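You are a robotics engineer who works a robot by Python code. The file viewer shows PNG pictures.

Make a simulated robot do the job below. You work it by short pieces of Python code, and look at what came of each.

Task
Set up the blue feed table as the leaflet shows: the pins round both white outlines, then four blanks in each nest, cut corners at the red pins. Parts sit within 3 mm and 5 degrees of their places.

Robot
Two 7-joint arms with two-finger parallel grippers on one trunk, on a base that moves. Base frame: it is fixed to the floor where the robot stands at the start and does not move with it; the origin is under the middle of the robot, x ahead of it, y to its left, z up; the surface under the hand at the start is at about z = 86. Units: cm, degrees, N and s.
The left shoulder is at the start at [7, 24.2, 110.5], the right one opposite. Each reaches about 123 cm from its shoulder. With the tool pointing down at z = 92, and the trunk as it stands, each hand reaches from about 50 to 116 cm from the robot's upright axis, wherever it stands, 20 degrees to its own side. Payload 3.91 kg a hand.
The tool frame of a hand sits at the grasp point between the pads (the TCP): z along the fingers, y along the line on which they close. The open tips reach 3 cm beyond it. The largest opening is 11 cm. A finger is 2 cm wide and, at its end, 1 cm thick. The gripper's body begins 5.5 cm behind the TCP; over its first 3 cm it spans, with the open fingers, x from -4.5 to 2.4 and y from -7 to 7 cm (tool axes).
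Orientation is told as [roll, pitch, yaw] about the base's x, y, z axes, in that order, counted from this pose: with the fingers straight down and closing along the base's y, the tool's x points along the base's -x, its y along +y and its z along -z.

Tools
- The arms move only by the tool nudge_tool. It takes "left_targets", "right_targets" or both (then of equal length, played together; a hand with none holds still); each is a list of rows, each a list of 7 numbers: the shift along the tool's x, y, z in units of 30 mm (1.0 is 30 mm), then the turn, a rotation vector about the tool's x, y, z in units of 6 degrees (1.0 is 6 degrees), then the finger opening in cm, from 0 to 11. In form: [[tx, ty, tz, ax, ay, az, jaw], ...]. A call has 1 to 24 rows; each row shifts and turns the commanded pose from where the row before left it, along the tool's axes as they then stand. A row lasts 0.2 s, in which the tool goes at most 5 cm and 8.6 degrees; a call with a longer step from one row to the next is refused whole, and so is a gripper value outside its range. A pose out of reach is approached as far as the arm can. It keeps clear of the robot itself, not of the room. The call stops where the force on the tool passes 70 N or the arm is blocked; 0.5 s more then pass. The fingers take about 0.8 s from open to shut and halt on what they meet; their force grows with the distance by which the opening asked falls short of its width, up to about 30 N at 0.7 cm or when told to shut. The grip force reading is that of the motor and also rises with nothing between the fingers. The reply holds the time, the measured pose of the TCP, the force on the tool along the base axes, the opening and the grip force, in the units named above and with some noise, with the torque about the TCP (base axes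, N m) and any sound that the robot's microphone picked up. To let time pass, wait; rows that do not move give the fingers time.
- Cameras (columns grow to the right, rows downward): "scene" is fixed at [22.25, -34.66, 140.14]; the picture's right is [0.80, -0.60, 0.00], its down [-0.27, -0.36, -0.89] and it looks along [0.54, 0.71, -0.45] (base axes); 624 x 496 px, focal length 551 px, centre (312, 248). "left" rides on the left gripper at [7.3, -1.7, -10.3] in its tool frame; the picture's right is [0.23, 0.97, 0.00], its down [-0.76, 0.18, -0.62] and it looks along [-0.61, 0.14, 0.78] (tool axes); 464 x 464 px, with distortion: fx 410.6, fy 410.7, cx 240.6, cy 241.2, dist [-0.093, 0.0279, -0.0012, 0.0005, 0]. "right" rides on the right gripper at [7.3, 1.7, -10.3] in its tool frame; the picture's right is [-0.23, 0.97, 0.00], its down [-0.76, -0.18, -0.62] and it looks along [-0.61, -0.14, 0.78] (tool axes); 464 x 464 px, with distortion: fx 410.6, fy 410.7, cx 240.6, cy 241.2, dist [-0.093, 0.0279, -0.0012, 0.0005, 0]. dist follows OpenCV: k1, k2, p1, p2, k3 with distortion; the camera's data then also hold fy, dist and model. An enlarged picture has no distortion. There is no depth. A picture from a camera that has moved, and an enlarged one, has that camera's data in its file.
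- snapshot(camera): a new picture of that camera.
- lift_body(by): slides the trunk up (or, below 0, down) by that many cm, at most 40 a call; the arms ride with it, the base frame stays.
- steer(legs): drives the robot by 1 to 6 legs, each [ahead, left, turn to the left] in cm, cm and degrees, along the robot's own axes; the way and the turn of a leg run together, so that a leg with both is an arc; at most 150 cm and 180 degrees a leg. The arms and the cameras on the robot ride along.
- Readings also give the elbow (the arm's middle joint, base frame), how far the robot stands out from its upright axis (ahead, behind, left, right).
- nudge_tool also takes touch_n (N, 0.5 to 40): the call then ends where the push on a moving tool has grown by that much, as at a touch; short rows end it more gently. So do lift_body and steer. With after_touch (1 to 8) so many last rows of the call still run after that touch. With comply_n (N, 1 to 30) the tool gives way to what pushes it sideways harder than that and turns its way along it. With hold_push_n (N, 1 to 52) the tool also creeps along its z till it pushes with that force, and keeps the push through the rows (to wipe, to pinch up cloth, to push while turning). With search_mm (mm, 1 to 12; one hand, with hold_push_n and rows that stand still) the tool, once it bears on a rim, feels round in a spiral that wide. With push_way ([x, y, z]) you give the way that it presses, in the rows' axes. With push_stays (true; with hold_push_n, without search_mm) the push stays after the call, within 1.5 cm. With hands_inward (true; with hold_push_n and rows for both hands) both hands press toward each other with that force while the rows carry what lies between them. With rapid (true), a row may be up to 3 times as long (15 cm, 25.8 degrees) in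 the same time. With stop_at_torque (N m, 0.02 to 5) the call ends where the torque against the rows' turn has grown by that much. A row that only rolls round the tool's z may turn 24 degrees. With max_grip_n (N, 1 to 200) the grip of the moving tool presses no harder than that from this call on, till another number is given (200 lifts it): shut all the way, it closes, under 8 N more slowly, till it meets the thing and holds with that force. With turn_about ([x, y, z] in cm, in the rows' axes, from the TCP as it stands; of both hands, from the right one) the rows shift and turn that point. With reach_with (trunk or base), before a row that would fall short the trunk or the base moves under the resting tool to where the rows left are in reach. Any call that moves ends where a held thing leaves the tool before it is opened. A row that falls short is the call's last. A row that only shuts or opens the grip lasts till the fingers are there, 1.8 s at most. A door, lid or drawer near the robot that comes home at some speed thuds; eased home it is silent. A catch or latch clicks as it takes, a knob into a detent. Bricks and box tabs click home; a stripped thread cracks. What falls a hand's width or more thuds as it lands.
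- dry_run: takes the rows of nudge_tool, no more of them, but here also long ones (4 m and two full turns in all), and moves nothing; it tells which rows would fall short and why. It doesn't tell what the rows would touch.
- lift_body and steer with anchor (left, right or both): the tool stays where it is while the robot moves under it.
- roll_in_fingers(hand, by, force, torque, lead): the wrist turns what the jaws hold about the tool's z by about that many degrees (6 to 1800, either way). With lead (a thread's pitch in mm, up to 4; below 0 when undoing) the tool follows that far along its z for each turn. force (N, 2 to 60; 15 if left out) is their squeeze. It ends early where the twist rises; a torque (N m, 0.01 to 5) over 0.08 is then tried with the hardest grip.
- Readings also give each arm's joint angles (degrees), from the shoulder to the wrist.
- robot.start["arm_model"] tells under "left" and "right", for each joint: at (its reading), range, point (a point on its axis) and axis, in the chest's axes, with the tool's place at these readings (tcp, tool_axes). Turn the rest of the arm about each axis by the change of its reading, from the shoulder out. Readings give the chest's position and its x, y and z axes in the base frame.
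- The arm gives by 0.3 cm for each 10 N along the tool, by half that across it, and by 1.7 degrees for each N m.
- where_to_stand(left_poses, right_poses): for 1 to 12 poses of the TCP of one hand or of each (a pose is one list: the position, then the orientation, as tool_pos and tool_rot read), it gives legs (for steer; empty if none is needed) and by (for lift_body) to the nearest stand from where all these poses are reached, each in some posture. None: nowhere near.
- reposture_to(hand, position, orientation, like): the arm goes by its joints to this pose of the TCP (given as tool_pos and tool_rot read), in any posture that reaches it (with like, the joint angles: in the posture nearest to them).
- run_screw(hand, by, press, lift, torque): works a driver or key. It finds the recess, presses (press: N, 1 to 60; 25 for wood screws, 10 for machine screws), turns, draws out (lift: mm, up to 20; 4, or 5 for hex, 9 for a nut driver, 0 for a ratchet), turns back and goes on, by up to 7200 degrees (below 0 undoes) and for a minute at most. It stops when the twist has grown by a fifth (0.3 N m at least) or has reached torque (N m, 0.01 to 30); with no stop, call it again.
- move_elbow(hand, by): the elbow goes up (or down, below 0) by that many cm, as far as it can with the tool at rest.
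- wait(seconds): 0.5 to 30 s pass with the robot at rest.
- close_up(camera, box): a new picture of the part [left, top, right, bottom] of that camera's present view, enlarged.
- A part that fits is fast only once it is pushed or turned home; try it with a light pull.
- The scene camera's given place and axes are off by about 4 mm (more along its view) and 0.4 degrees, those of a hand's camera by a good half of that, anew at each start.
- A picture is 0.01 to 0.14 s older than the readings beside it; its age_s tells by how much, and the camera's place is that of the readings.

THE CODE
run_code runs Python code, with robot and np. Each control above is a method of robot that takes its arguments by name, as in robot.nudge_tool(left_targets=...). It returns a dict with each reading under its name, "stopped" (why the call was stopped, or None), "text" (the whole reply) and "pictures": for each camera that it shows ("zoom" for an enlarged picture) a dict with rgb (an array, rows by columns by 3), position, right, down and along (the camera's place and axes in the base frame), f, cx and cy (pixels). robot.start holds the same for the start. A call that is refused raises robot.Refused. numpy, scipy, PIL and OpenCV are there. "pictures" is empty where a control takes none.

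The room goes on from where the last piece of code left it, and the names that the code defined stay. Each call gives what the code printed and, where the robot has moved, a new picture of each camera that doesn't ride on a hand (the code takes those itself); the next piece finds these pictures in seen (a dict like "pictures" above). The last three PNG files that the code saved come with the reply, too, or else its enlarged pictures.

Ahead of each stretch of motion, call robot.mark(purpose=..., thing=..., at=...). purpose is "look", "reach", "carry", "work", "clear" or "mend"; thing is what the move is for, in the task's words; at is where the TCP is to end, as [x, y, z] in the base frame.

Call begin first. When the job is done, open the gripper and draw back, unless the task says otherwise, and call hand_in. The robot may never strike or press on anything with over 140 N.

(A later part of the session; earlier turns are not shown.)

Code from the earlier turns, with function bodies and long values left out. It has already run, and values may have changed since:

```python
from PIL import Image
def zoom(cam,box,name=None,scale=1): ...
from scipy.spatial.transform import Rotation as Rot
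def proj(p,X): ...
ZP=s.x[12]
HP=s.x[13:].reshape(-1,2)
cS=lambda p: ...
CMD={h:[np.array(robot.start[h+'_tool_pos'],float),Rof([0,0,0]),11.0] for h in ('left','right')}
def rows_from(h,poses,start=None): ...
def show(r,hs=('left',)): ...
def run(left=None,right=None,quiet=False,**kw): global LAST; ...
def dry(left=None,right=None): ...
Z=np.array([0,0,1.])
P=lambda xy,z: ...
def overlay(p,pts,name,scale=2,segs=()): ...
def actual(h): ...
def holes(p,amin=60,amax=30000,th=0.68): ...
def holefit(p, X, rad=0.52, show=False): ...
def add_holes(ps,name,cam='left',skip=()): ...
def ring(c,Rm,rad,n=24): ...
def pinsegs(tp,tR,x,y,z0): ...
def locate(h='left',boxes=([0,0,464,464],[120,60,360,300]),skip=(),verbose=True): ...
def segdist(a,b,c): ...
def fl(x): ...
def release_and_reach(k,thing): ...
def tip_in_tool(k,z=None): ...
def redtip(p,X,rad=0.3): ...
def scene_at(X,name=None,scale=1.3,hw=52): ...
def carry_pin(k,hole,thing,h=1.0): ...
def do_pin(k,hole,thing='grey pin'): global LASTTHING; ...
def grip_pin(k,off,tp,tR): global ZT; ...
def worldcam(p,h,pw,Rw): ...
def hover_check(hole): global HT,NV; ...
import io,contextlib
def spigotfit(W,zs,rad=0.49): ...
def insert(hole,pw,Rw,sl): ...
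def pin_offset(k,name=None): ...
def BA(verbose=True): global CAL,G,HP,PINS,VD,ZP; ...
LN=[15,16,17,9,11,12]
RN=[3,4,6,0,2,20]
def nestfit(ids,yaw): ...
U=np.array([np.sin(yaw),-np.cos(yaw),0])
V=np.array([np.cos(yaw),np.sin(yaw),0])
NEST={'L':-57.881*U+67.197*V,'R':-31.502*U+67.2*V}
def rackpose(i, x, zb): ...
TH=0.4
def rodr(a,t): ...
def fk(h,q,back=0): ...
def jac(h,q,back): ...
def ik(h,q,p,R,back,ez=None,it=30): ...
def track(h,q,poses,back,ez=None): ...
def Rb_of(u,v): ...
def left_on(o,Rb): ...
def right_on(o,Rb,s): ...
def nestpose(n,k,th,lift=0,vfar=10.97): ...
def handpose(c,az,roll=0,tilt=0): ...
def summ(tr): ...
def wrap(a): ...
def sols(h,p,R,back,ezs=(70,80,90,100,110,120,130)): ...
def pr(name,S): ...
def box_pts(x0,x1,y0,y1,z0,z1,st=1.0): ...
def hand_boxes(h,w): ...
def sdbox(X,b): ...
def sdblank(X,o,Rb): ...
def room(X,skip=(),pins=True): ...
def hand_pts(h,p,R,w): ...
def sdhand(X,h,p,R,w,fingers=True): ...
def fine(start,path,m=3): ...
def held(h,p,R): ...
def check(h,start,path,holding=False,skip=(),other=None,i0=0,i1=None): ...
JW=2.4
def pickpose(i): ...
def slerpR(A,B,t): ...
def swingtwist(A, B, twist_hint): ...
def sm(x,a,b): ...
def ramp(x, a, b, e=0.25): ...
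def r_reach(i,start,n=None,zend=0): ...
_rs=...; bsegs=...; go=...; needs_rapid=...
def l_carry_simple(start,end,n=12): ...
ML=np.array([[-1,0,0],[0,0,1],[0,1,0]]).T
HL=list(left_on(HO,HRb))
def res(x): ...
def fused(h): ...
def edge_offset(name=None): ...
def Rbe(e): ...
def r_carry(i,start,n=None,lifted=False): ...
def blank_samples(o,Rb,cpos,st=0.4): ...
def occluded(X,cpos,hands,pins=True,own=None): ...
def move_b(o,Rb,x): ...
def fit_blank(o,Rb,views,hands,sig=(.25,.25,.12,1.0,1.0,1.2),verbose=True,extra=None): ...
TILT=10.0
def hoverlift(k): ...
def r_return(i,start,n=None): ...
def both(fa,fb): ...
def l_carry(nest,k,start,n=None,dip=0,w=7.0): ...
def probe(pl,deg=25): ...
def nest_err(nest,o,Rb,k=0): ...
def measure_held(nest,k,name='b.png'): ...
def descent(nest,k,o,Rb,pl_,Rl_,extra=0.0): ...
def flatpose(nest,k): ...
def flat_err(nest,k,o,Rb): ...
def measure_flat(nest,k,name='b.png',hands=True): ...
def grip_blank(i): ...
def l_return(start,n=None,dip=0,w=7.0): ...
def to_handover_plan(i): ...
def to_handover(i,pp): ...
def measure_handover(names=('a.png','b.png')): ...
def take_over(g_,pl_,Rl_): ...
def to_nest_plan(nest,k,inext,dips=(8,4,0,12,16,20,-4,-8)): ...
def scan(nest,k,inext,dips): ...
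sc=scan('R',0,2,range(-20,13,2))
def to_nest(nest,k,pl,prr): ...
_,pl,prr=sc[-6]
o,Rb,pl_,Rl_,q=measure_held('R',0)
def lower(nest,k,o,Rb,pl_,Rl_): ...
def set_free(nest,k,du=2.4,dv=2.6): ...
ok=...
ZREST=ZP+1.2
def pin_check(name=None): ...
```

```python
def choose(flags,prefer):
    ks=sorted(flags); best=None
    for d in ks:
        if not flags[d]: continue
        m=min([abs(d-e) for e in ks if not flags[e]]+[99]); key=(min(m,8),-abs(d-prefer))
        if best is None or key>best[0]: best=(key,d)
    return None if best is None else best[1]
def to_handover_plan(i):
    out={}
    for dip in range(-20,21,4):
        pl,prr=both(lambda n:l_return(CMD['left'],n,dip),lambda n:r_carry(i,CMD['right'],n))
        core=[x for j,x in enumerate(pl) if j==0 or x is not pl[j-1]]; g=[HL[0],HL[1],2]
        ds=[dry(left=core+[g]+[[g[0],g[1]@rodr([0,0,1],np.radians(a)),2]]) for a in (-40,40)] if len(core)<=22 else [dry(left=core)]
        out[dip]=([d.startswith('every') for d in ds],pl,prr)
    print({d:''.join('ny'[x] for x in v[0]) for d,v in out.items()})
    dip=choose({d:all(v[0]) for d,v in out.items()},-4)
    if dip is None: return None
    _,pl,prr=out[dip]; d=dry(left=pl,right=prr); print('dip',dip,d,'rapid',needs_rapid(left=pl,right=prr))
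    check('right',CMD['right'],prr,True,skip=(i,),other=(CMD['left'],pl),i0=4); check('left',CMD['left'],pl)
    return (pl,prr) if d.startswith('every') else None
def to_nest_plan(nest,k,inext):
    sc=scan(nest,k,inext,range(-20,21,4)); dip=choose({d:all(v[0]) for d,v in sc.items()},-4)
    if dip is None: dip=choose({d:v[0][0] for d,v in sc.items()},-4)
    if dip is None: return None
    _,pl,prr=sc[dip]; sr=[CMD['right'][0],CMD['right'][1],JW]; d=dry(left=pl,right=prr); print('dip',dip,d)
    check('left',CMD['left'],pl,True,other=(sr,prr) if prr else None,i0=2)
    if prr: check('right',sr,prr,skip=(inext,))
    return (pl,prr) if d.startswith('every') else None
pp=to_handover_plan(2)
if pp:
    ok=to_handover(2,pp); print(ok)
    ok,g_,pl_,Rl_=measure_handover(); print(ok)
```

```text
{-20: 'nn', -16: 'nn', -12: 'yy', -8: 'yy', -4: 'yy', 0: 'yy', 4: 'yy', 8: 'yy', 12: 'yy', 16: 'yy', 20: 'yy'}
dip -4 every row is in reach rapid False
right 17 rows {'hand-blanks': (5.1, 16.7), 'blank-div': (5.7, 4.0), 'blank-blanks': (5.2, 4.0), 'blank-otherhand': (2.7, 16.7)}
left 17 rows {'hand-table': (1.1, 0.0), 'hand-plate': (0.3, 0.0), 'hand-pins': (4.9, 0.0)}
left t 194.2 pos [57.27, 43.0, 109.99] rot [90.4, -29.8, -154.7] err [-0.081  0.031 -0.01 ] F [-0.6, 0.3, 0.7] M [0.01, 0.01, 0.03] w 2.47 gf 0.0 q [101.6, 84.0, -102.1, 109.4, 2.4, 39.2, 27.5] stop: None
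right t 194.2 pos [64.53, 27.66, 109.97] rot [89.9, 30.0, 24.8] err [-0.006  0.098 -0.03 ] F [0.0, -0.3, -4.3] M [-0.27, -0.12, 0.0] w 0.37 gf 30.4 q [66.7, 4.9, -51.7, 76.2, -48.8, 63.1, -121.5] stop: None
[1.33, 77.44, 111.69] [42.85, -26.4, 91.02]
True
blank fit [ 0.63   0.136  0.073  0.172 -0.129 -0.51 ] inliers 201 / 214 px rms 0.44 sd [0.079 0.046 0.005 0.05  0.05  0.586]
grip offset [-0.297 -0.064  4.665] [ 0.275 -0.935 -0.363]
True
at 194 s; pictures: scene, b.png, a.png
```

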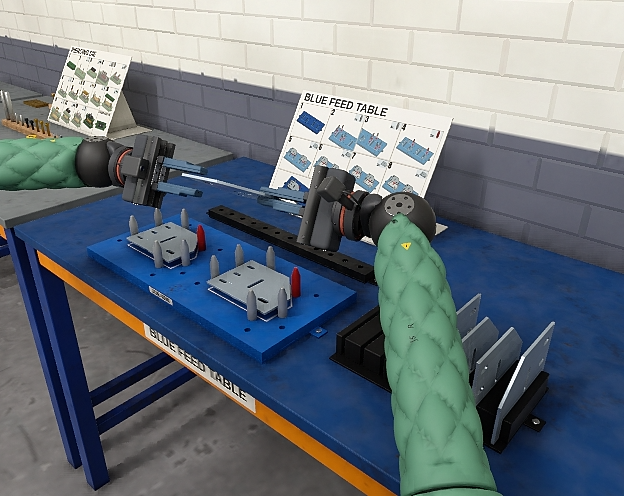

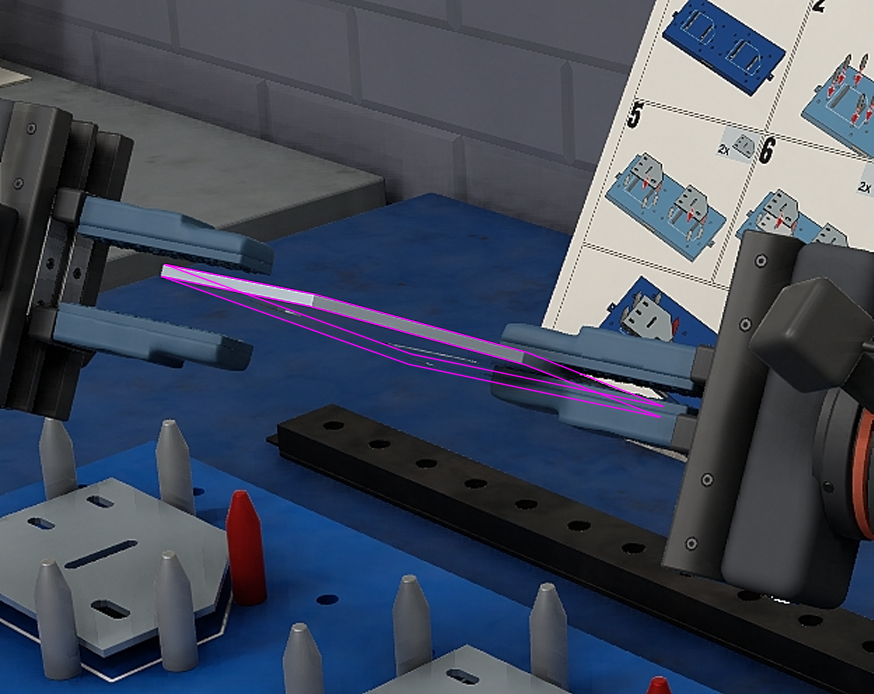

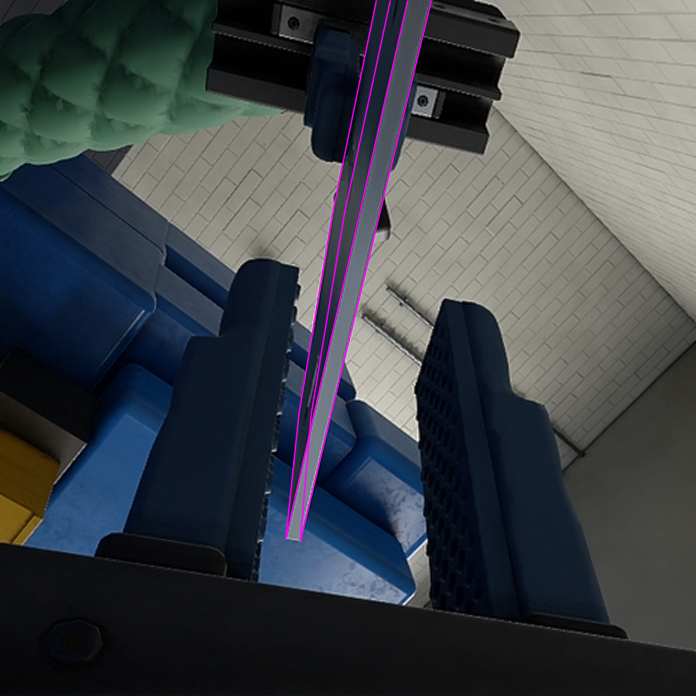

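```python
def measure_handover(name='a.png'):
    LW=zoom('left',[60,20,400,360])
    pr_,Rr_=fused('right'); pl_,Rl_=fused('left'); ob=held('right',pr_,Rr_); cam=worldcam(LW,'left',pl_,Rl_)
    o,Rb,q=fit_blank(*ob,[(cam,'left')],[('right',pr_,Rr_,0.4),('left',pl_,Rl_,2.4)],sig=(.08,.08,.18,.5,.5,.25))
    if name: overlay(cam,[],name,1.5,bsegs(o,Rb))
    g_=left_on(o,Rb); d=Rl_.T@(g_[0]-pl_); a=np.degrees(Rot.from_matrix(Rl_.T@g_[1]).as_rotvec()); print('grip offset',d,a)
    ok=q>0.7 and np.linalg.norm(d-[0,0,4.5])<0.8 and np.linalg.norm(a)<2.5
    return ok,g_,pl_,Rl_
ok,g_,pl_,Rl_=measure_handover(); print(ok)
if ok: ok=take_over(g_,pl_,Rl_); print(ok)
if ok: pp=to_nest_plan('L',1,3); ok=pp is not None
if ok: ok=to_nest('L',1,*pp); print(ok)
if ok: o,Rb,pl_,Rl_,q=measure_held('L',1)
```

```text
blank fit [ 0.079 -0.037  0.051  0.12  -0.116 -0.059] inliers 96 / 99 px rms 0.4 sd [0.117 0.086 0.009 0.073 0.073 0.258]
grip offset [ 0.205 -0.081  4.496] [ 0.327 -0.484 -0.349]
True
left t 196.0 pos [59.28, 39.09, 109.94] rot [90.5, -30.1, -155.4] err [0.006 0.112 0.077] F [0.0, -1.1, -0.3] M [-0.02, -0.02, -0.08] w 0.37 gf 30.4 q [100.0, 80.1, -101.0, 109.7, 4.2, 35.8, 26.1] stop: None
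right t 196.0 pos [64.53, 27.64, 109.96] rot [89.8, 30.2, 24.9] err [-0.006  0.078 -0.04 ] F [-0.9, 0.1, -5.0] M [-0.26, -0.1, 0.08] w 0.37 gf 30.2 q [66.7, 4.9, -51.8, 76.2, -48.8, 63.1, -121.5] stop: None
True
Traceback (most recent call last):
  File "code70", line 12, in <module>
    if ok: pp=to_nest_plan('L',1,3); ok=pp is not None
              ~~~~~~~~~~~~^^^^^^^^^
  File "code69", line 23, in to_nest_plan
    sc=scan(nest,k,inext,range(-20,21,4)); dip=choose({d:all(v[0]) for d,v in sc.items()},-4)
  File "code65", line 9, in scan
    ds=[dry(left=core+[mid,low,[low[0]-2.6*U-2.6*V,low[1],0]]),dry(left=core+[mid,low]+probe([low],30)),dry(left=core+[mid,low]+probe([low],-30))]
        ~~~^^^^^^^^^^^^^^^^^^^^^^^^^^^^^^^^^^^^^^^^^^^^^^^^^^^
  File "code12", line 67, in dry
    return robot.dry_run(**{h+'_targets':rows_from(h,x) for h,x in (('left',left),('right',right)) if x})['text']
           ~~~~~~~~~~~~~^^^^^^^^^^^^^^^^^^^^^^^^^^^^^^^^^^^^^^^^^^^^^^^^^^^^^^^^^^^^^^^^^^^^^^^^^^^^^^^^^
Refused: the rows must be a list of 1 to 24 entries
at 196 s; pictures: scene, a.png
```

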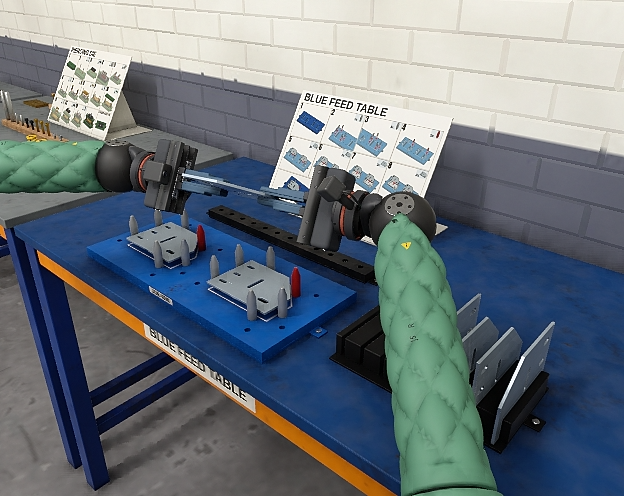

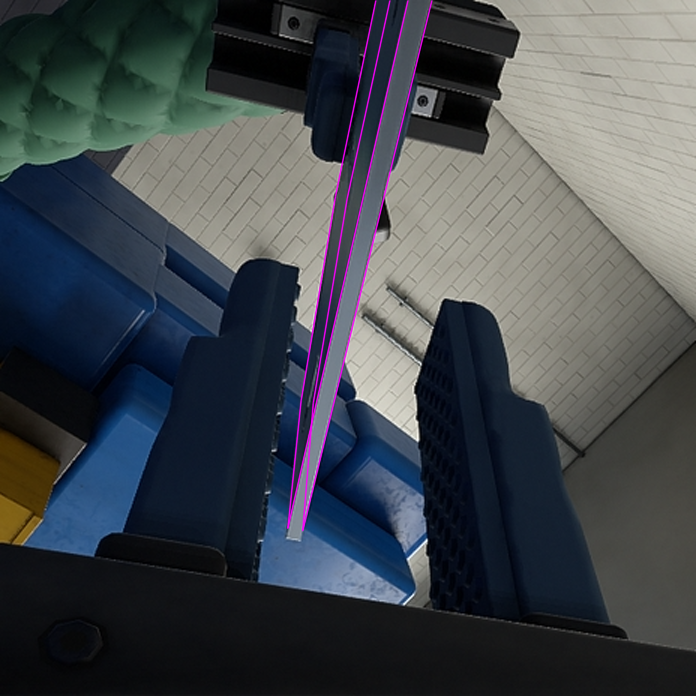

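```python
def both(fa,fb):
    a=fa(None); b=fb(None); n=max(len(a),len(b))
    if len(a)<n: a=fa(min(n,len(a)+4,21))
    if len(b)<n: b=fb(min(n,len(b)+4))
    return a+[a[-1]]*(n-len(a)),b+[b[-1]]*(n-len(b))
pp=to_nest_plan('L',1,3); ok=pp is not None
if ok: ok=to_nest('L',1,*pp); print(ok)
if ok: o,Rb,pl_,Rl_,q=measure_held('L',1)
```

```text
{-20: 'yyy', -16: 'yyy', -12: 'yyy', -8: 'yyy', -4: 'yyy', 0: 'yyy', 4: 'yyy', 8: 'yyy', 12: 'yyy', 16: 'yyy', 20: 'yyy'}
dip -4 every row is in reach
left 24 rows {'hand-plate': (4.1, 19.7), 'hand-pins': (4.4, 23.7), 'blank-pins': (1.0, 19.7), 'blank-otherhand': (4.6, 2.0)}
right 24 rows {'hand-div': (4.9, 23.7), 'hand-blanks': (0.7, 23.3)}
left t 202.8 pos [55.17, 63.01, 96.84] rot [79.8, 0.2, -79.2] err [0.125 0.19  0.072] F [0.3, 0.5, -0.4] M [-0.06, 0.26, 0.02] w 0.37 gf 30.2 q [113.1, 96.4, -122.8, 122.4, -0.4, -37.8, -1.6] stop: None
right t 202.8 pos [76.43, 7.36, 97.86] rot [0.2, 0.0, -168.6] err [-0.015  0.105 -0.048] F [-0.5, 0.3, 0.2] M [0.01, 0.02, 0.0] w 2.39 gf 0.0 q [107.1, 11.2, -110.6, 70.5, -68.5, 79.8, 43.0] stop: None
[-9.8, 78.38, 107.59] [43.77, -31.17, 125.18]
True
blank fit [ 0.001 -0.253 -0.022 -0.067 -0.026  0.403] inliers 149 / 150 px rms 0.42 sd [0.115 0.088 0.046 0.064 0.051 0.118]
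off nest (u,v,z),(rot) [-0.084 -0.072  4.646] [-0.377  0.249 -0.091]
at 203 s; pictures: scene, b.png
```

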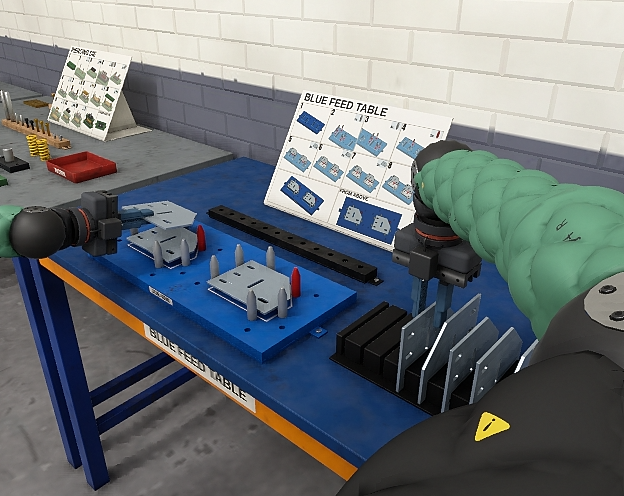

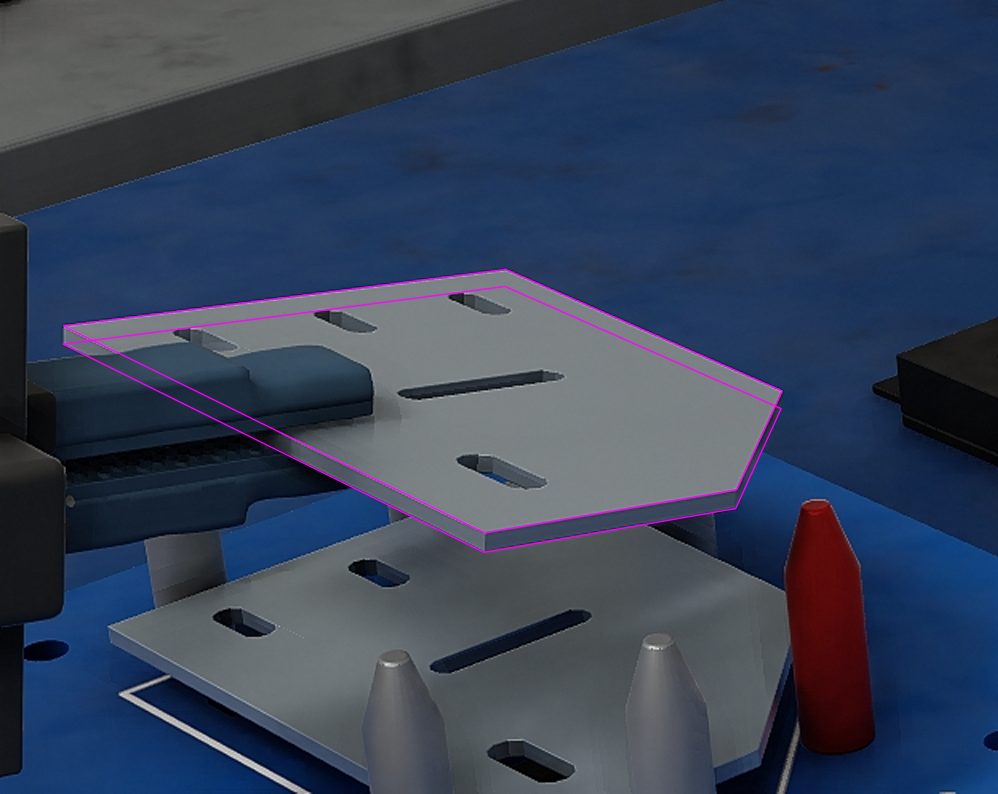

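```python
def set_free(nest,k,du=2.5,dv=2.8):
    p0,Rc,_=CMD['left']; W=1.1
    robot.mark(purpose='clear',thing='blank',at=fl(p0-du*U-dv*V)); d=-du*U-dv*V
    r=run(left=[[p0,Rc,W]]+[[p0+d*t,Rc,W] for t in (0.1,0.3,0.5,0.7,0.88,1.0)])
    print(r['text'].split('\n')[-1])
    return not r['stopped']
ok=lower('L',1,o,Rb,pl_,Rl_)
if ok: ok=set_free('L',1); e,q=measure_flat('L',1); zoom('left',[100,0,400,300],'a.png',1.6)
```

```text
left t 205.2 pos [55.28, 62.83, 92.11] rot [79.9, 0.0, -79.2] err [-0.003 -0.084 -0.029] F [-0.2, -0.1, -0.8] M [-0.05, 0.27, -0.03] w 0.37 gf 30.3 q [110.3, 94.7, -126.1, 121.0, -10.5, -38.2, 8.2] stop: None
gap 0.030859062634803536
left t 207.7 pos [52.05, 64.59, 92.17] rot [80.5, 0.0, -78.6] err [ 0.004 -0.225  0.031] F [0.3, -0.7, 0.3] M [-0.06, 0.05, 0.01] w 1.07 gf 0.1 q [104.0, 99.1, -119.8, 122.8, -12.1, -36.3, 8.2] stop: None
chest axes: [[1.0, -0.0002, -0.0083], [0.0002, 1.0, -0.0047], [0.0083, 0.0047, 1.0]]
blank fit [-0.082 -0.281 -0.     0.108  0.017  1.033] inliers 74 / 75 px rms 0.11 sd [0.051 0.034 0.028 0.092 0.067 0.127]
flat L 1 [-0.082 -0.274 -0.   ] [0.108 0.017 1.033]
at 208 s; pictures: scene, b.png, a.png
```

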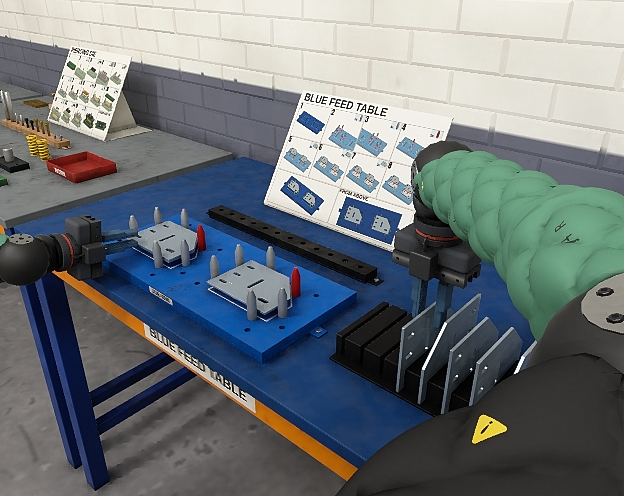

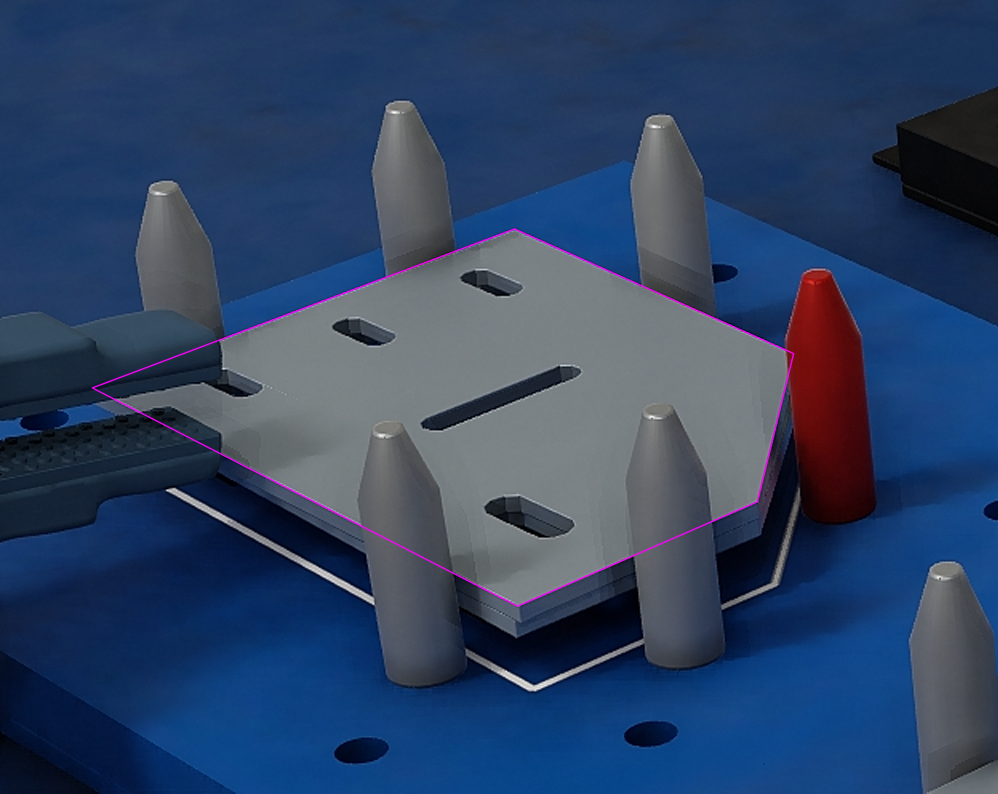

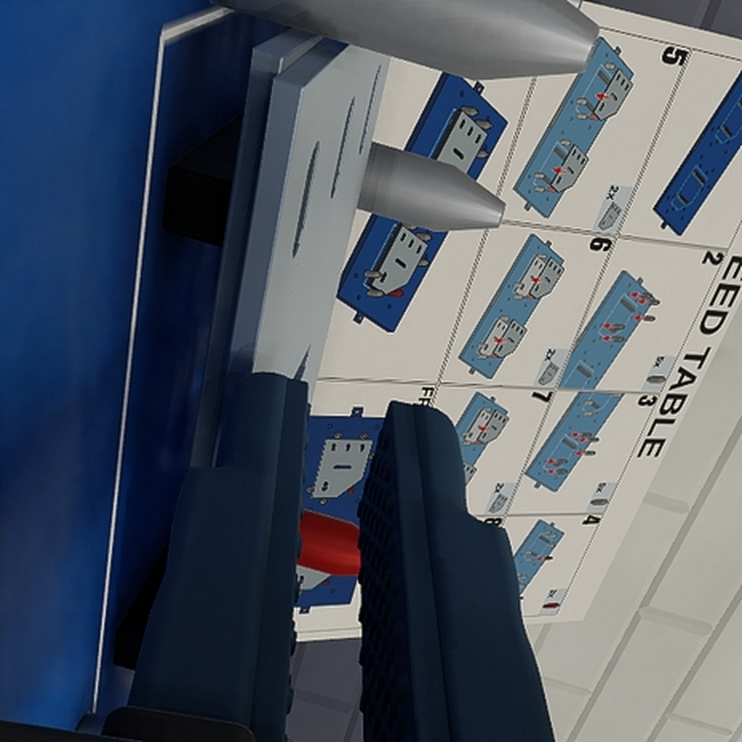

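```python
def tip_pose(nest,k,u,v,w):
    # lower finger's pad edge at (u, v), just over blank k's top face
    R=nestpose(nest,k,TILT)[1]@ML
    return NEST[nest]*[1,1,0]+u*U+v*V+Z*(ZREST+TH*(k+1)+0.12)-R@np.array([0,-w/2,2.97]),R
def push_back(nest,k,e,u=6.8,purpose='mend'):
    p,Rr=fused('left'); w=CMD['left'][2]; CMD['left']=[p,Rr,w]
    vedge=e[0][1]+(u-1-7.5)*np.radians(e[1][2]); tipv=(p+Rr@[0,-w/2,2.97]-NEST[nest])@V; print('edge at',vedge,'tip at',tipv)
    v0=min(vedge-0.3,tipv); end=tip_pose(nest,k,u,0.05,w)
    robot.mark(purpose=purpose,thing='blank',at=fl(end[0]))
    a=tip_pose(nest,k,u,v0,w)
    path=[[p+(a[0]-p)*t+V*(v0-tipv)*(min(1,2.5*t)-t),a[1],w] for t in (0.35,0.75,1)]+[[*tip_pose(nest,k,u,v,w),w] for v in np.linspace(v0,0.05,4)[1:]]
    with contextlib.redirect_stdout(io.StringIO()):
        r=run(left=path,touch_n=8,quiet=True)
    show(r); return measure_flat(nest,k)
e,q=push_back('L',1,e); zoom('left',[100,0,400,300],'a.png',1.6); pin_check()
```

```text
edge at -0.30478946779960925 tip at -0.6251381614414582
left t 209.6 pos [53.11, 62.84, 91.56] rot [80.1, -0.4, -79.1] err [-0.016  0.099  0.095] F [-2.2, -0.1, 0.7] M [0.0, 0.01, 0.03] w 1.06 gf 0.0 q [103.2, 96.7, -120.3, 123.0, -12.8, -38.2, 10.1] stop: None
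blank fit [-0.058 -0.075  0.001  0.077  0.014  0.585] inliers 72 / 72 px rms 0.1 sd [0.051 0.035 0.028 0.096 0.064 0.128]
flat L 1 [-0.058 -0.071  0.   ] [0.077 0.014 0.585]
at 210 s; pictures: scene, b.png, a.png, c.png
```

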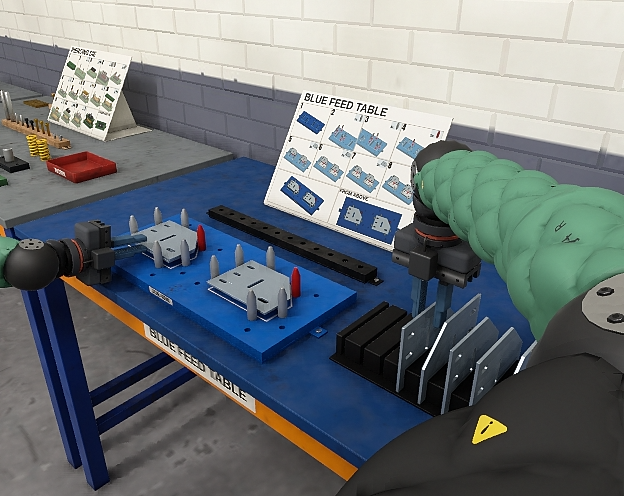

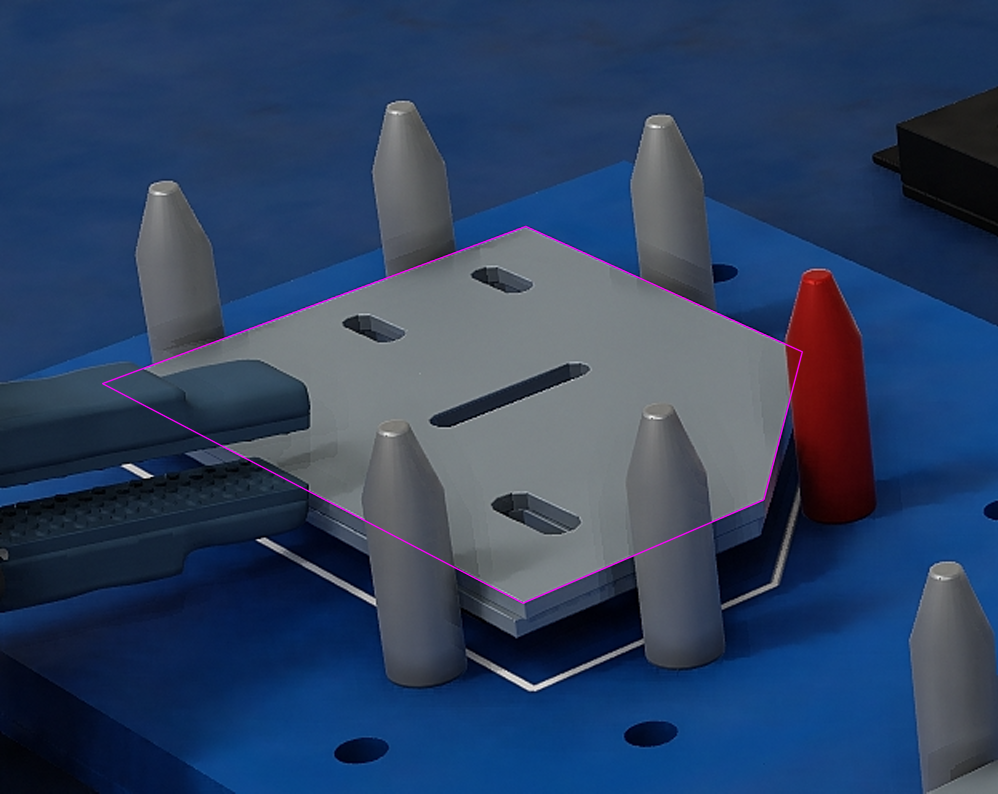

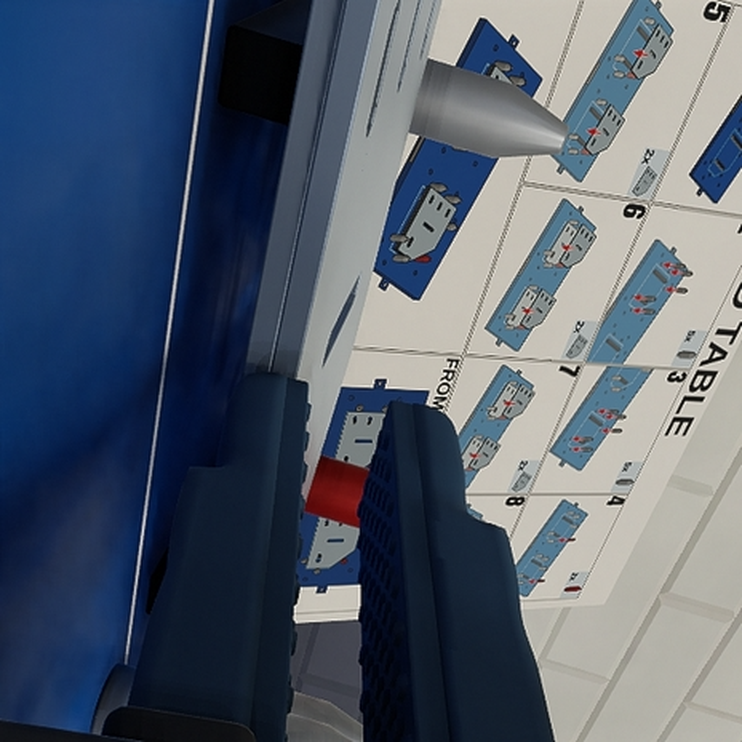

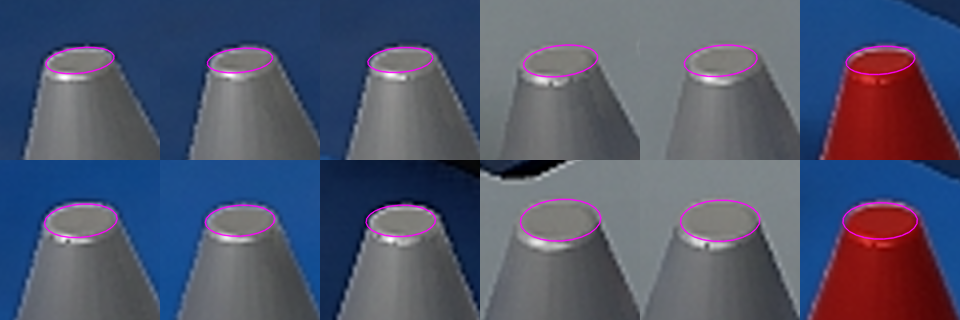

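```python
def fetch(i,nest,k,inext):
    global o,Rb,pl_,Rl_
    if not grip_blank(i): print('grip failed'); return False
    pp=to_handover_plan(i)
    if pp is None or not to_handover(i,pp): print('way to handover failed'); return False
    ok,g_,p,Rr=measure_handover()
    if not ok: print('handover measure failed'); return False
    if not take_over(g_,p,Rr): print('take over failed'); return False
    pp=to_nest_plan(nest,k,inext)
    if pp is None or not to_nest(nest,k,*pp): print('way to nest failed'); return False
    o,Rb,pl_,Rl_,q=measure_held(nest,k); return q>0.8
print(fetch(3,'R',1,4))
```

```text
edge y 0.195 spread 0.01 z 0.4149985259099651
predicted [-0.04   0.018 -0.085]
right t 210.3 pos [76.57, 7.31, 97.89] rot [0.0, 0.2, -169.0] err [0.087 0.184 0.066] F [0.9, 0.4, -0.3] M [0.04, -0.07, 0.02] w 0.37 gf 30.2 q [107.1, 11.3, -110.6, 70.6, -68.6, 79.6, 43.4] stop: None
{-20: 'ny', -16: 'ny', -12: 'yy', -8: 'yy', -4: 'yy', 0: 'yy', 4: 'nn', 8: 'yy', 12: 'yy', 16: 'yy', 20: 'yy'}
Traceback (most recent call last):
  File "code74", line 13, in <module>
    print(fetch(3,'R',1,4))
          ~~~~~^^^^^^^^^^^
  File "code74", line 5, in fetch
    pp=to_handover_plan(i)
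  File "code69", line 19, in to_handover_plan
    _,pl,prr=out[dip]; d=dry(left=pl,right=prr); print('dip',dip,d,'rapid',needs_rapid(left=pl,right=prr))
                         ~~~^^^^^^^^^^^^^^^^^^^
  File "code12", line 67, in dry
    return robot.dry_run(**{h+'_targets':rows_from(h,x) for h,x in (('left',left),('right',right)) if x})['text']
           ~~~~~~~~~~~~~^^^^^^^^^^^^^^^^^^^^^^^^^^^^^^^^^^^^^^^^^^^^^^^^^^^^^^^^^^^^^^^^^^^^^^^^^^^^^^^^^
Refused: the rows must be a list of 1 to 24 entries
at 210 s; pictures: scene, a.png
```

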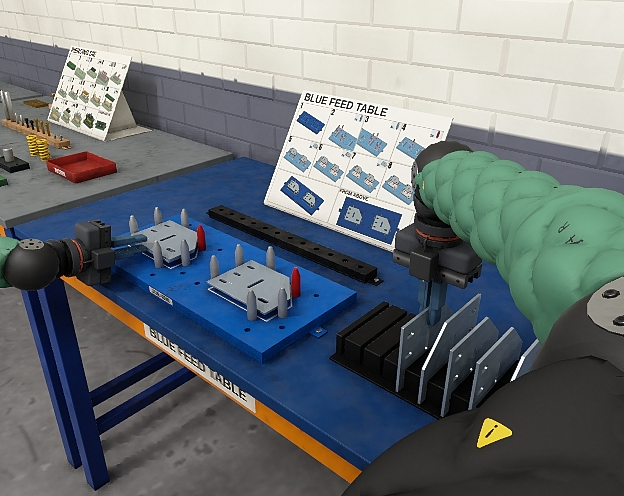

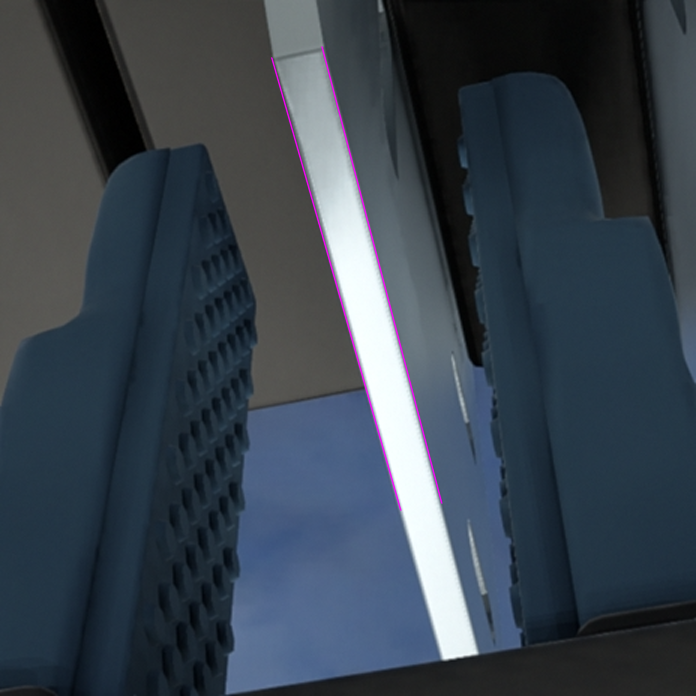

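```python
def resample(fun,v=4.0,w=8.0,ease=(True,True),n=None):
    out=_rs(fun,v,w,ease,n)
    while len(out)>24 and w<15: w+=0.5; out=_rs(fun,v,w,ease,n)
    return out
def fetch(i,nest,k,inext,gripped=False):
    global o,Rb,pl_,Rl_
    if not gripped and not grip_blank(i): print('grip failed'); return False
    pp=to_handover_plan(i)
    if pp is None or not to_handover(i,pp): print('way to handover failed'); return False
    ok,g_,p,Rr=measure_handover()
    if not ok: print('handover measure failed'); return False
    if not take_over(g_,p,Rr): print('take over failed'); return False
    pp=to_nest_plan(nest,k,inext)
    if pp is None or not to_nest(nest,k,*pp): print('way to nest failed'); return False
    o,Rb,pl_,Rl_,q=measure_held(nest,k); return q>0.8
pc=r_carry(3,CMD['right']); print(len(pc),max(np.linalg.norm(x[3:6])*6 for x in rows_from('right',pc)))
pp=to_handover_plan(3)
```

```text
24 13.128227508003928
{-20: 'ny', -16: 'ny', -12: 'yy', -8: 'yy', -4: 'yy', 0: 'yy', 4: 'nn', 8: 'yy', 12: 'yy', 16: 'yy', 20: 'yy'}
dip -4 every row is in reach rapid True
right 24 rows {'hand-blanks': (5.6, 23.7), 'blank-div': (5.6, 4.0), 'blank-blanks': (3.3, 4.0), 'blank-otherhand': (2.6, 22.7)}
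left 24 rows {'hand-table': (1.1, 0.0), 'hand-plate': (1.2, 0.0), 'hand-pins': (4.1, 0.0)}
at 210 s; pictures: scene
```

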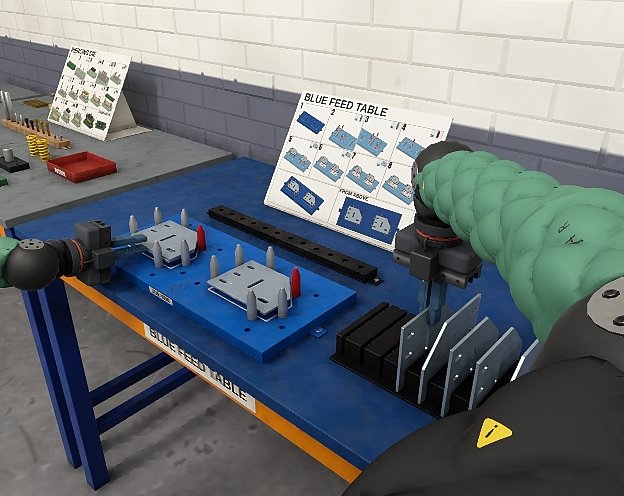

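```python
print(fetch(3,'R',1,4,gripped=True))
```

```text
{-20: 'ny', -16: 'ny', -12: 'yy', -8: 'yy', -4: 'yy', 0: 'yy', 4: 'nn', 8: 'yy', 12: 'yy', 16: 'yy', 20: 'yy'}
dip -4 every row is in reach rapid True
right 24 rows {'hand-blanks': (5.6, 23.7), 'blank-div': (5.6, 4.0), 'blank-blanks': (3.3, 4.0), 'blank-otherhand': (2.6, 22.7)}
left 24 rows {'hand-table': (1.1, 0.0), 'hand-plate': (1.2, 0.0), 'hand-pins': (4.1, 0.0)}
left t 216.2 pos [57.34, 43.14, 109.92] rot [90.1, -30.2, -155.2] err [-0.011  0.171 -0.08 ] F [-0.1, -0.1, 0.8] M [0.0, 0.01, 0.01] w 2.39 gf 0.0 q [79.2, 83.8, -77.5, 109.2, -2.8, 39.9, 32.6] stop: None
right t 216.2 pos [64.5, 27.74, 110.21] rot [90.1, 30.1, 24.7] err [-0.036  0.178  0.21 ] F [1.2, -0.6, -4.6] M [-0.26, -0.13, -0.03] w 0.37 gf 29.9 q [70.1, 7.1, -57.0, 76.4, -42.4, 59.9, -124.3] stop: None
[1.6, 77.42, 109.08] [43.63, -28.04, 93.79]
blank fit [ 0.021  0.002  0.091  0.108 -0.017 -0.03 ] inliers 100 / 101 px rms 0.52 sd [0.077 0.073 0.009 0.076 0.07  0.249]
grip offset [0.033 0.327 4.523] [ 0.132 -0.028  0.031]
left t 218.0 pos [59.33, 39.05, 110.23] rot [90.2, -30.3, -155.4] err [0.076 0.026 0.037] F [0.4, 0.3, 1.0] M [-0.02, -0.04, 0.01] w 0.39 gf 30.1 q [80.2, 80.1, -78.2, 109.7, -4.2, 35.9, 33.8] stop: None
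right t 218.0 pos [64.68, 27.75, 110.24] rot [90.1, 30.1, 24.7] err [0.144 0.188 0.24 ] F [0.4, -0.5, -6.5] M [-0.32, -0.1, -0.01] w 0.37 gf 30.2 q [70.0, 7.1, -57.1, 76.3, -42.4, 59.9, -124.4] stop: None
{-20: 'yyy', -16: 'yyy', -12: 'yyy', -8: 'yyy', -4: 'yyy', 0: 'yyy', 4: 'yyy', 8: 'nnn', 12: 'nnn', 16: 'nnn', 20: 'nnn'}
dip -4 every row is in reach
left 18 rows {'hand-plate': (4.1, 17.7), 'hand-pins': (4.4, 17.7), 'blank-pins': (1.0, 17.7), 'blank-otherhand': (4.1, 2.0)}
right 18 rows {'hand-div': (4.9, 17.7), 'hand-blanks': (0.7, 17.7)}
left t 223.3 pos [60.25, 37.02, 96.69] rot [79.6, 0.1, -78.7] err [ 0.019  0.064 -0.078] F [0.4, -0.7, 0.5] M [-0.14, 0.23, 0.03] w 0.39 gf 30.4 q [64.6, 70.3, -74.0, 130.4, -1.4, -70.4, -3.0] stop: None
right t 223.3 pos [77.86, 4.06, 98.07] rot [0.2, 0.0, 11.0] err [-0.077  0.184  0.162] F [0.1, 0.0, -0.4] M [-0.01, 0.03, 0.02] w 2.39 gf 0.0 q [96.4, 15.4, -92.3, 70.3, -84.2, 91.0, -136.3] stop: None
[12.2, 73.89, 102.07] [44.98, -35.3, 116.83]
blank fit [-0.438  0.114  0.048 -0.086  0.06  -0.152] inliers 125 / 127 px rms 0.44 sd [0.099 0.11  0.055 0.079 0.066 0.136]
off nest (u,v,z),(rot) [-0.502  0.115  4.481] [-0.498  0.134 -0.222]
True
at 223 s; pictures: scene, a.png, b.png
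```

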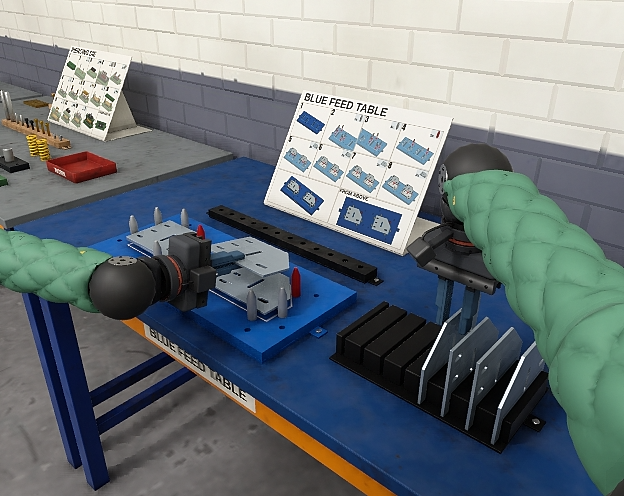

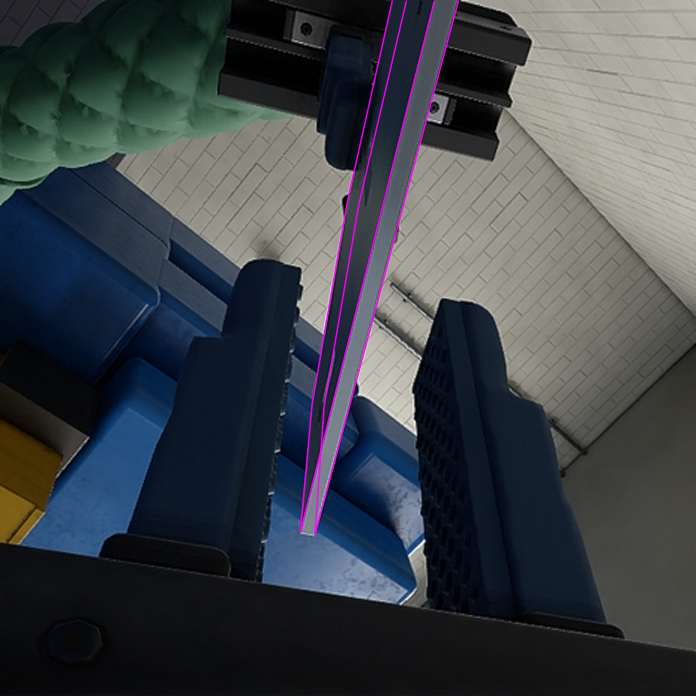

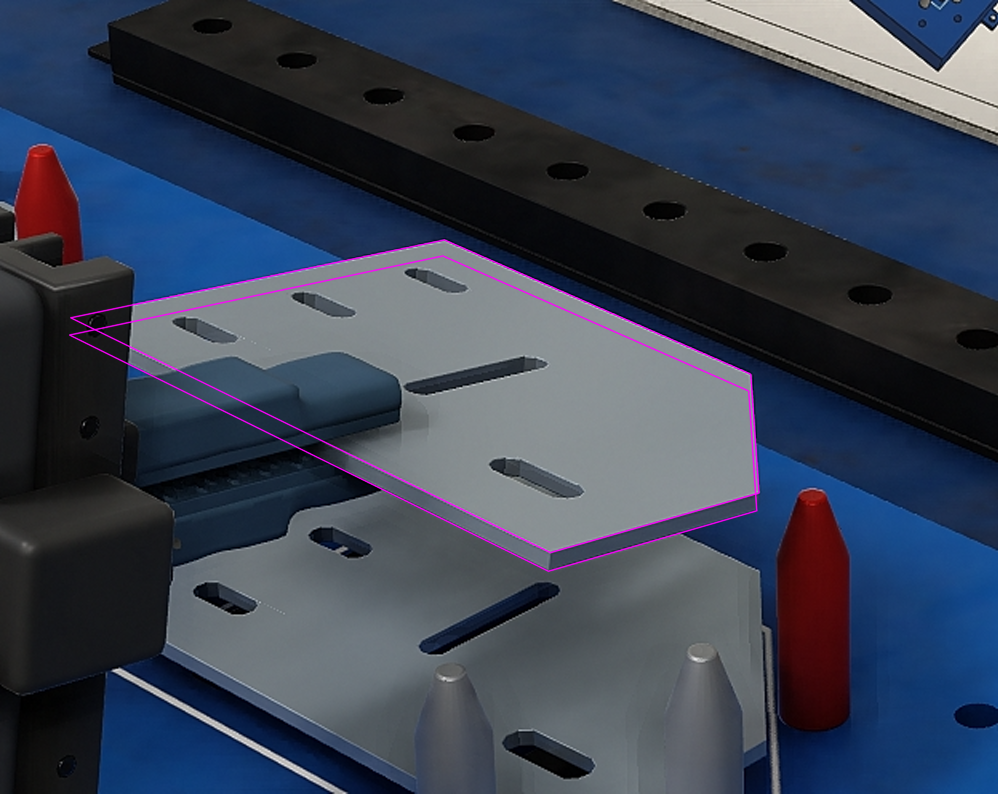

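```python
def descent(nest,k,o,Rb,pl_,Rl_,extra=0.0):
    Mr=Rb.T@Rl_; Mp=Rb.T@(pl_-o); out=[]; ot,Rt=nestpose(nest,k,TILT)
    h0=(o+Rb@[7.5,11,0])[2]-(ot+Rt@[7.5,11,0])[2]
    hs=[h0-0.3,h0-0.9]+list(np.linspace(h0-0.9,0.5,6)[1:])+[0.2,-extra]
    for i,h in enumerate(hs):
        ot,Rt=nestpose(nest,k,TILT,lift=h); p=ot+Rt@Mp; R=Rt@Mr
        if i==0: p=P(pl_+(p-pl_)*0.85,p[2]); R=slerpR(Rl_,R,0.85)
        out.append([p,R,0])
    return out
def place(nest,k):
    global e
    if not lower(nest,k,o,Rb,pl_,Rl_): print('lowering stopped early'); return False
    if not set_free(nest,k): return False
    e,q=measure_flat(nest,k)
    if q<0.85 or abs(e[0][2])>0.06 or np.abs(e[1][:2]).max()>0.5: print('not flat?'); return False
    if np.linalg.norm(e[0][:2])>0.19 and e[0][1]<-0.12:
        p,Rr=fused('left'); u=(p-NEST[nest])@U
        e,q=push_back(nest,k,e,u=max(u,5.2),purpose='work')
    zoom('left',[100,0,400,300],'a.png',1.4)
    return np.linalg.norm(e[0][:2])<0.22
print(place('R',1))
```

```text
left t 225.7 pos [60.2, 36.52, 92.02] rot [80.0, -0.1, -78.2] err [-0.002  0.035 -0.111] F [0.2, 0.6, 1.0] M [-0.08, 0.27, 0.01] w 0.39 gf 30.1 q [62.6, 69.0, -77.1, 129.2, -6.9, -70.9, 0.8] stop: None
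gap -0.08915421109392696
left t 227.8 pos [56.97, 38.24, 92.16] rot [80.5, -0.1, -78.3] err [ 0.005 -0.147  0.029] F [-0.3, -0.2, -0.4] M [-0.03, 0.01, 0.01] w 1.07 gf 0.0 q [60.8, 73.2, -76.8, 132.5, -8.7, -70.2, 2.6] stop: None
chest axes: [[1.0, -0.0003, -0.0096], [0.0003, 1.0, -0.0033], [0.0096, 0.0033, 0.9999]]
blank fit [-0.071 -0.235  0.001  0.101  0.008  0.934] inliers 85 / 85 px rms 0.23 sd [0.036 0.034 0.028 0.091 0.079 0.115]
flat R 1 [-0.071 -0.228  0.001] [0.101 0.008 0.934]
edge at -0.28225724572557476 tip at -0.9857815524971683
left t 229.4 pos [57.93, 38.46, 91.53] rot [79.8, -0.2, -78.8] err [-0.068  0.014  0.065] F [-0.7, -0.6, 0.5] M [-0.01, 0.0, 0.0] w 1.07 gf 0.0 q [60.5, 72.7, -76.6, 131.1, -8.0, -68.8, 2.3] stop: None
blank fit [-0.013 -0.023  0.006  0.091  0.025  0.225] inliers 85 / 85 px rms 0.15 sd [0.036 0.035 0.029 0.09  0.077 0.113]
flat R 1 [-0.013 -0.021  0.006] [0.091 0.025 0.225]
True
at 229 s; pictures: scene, b.png, a.png
```

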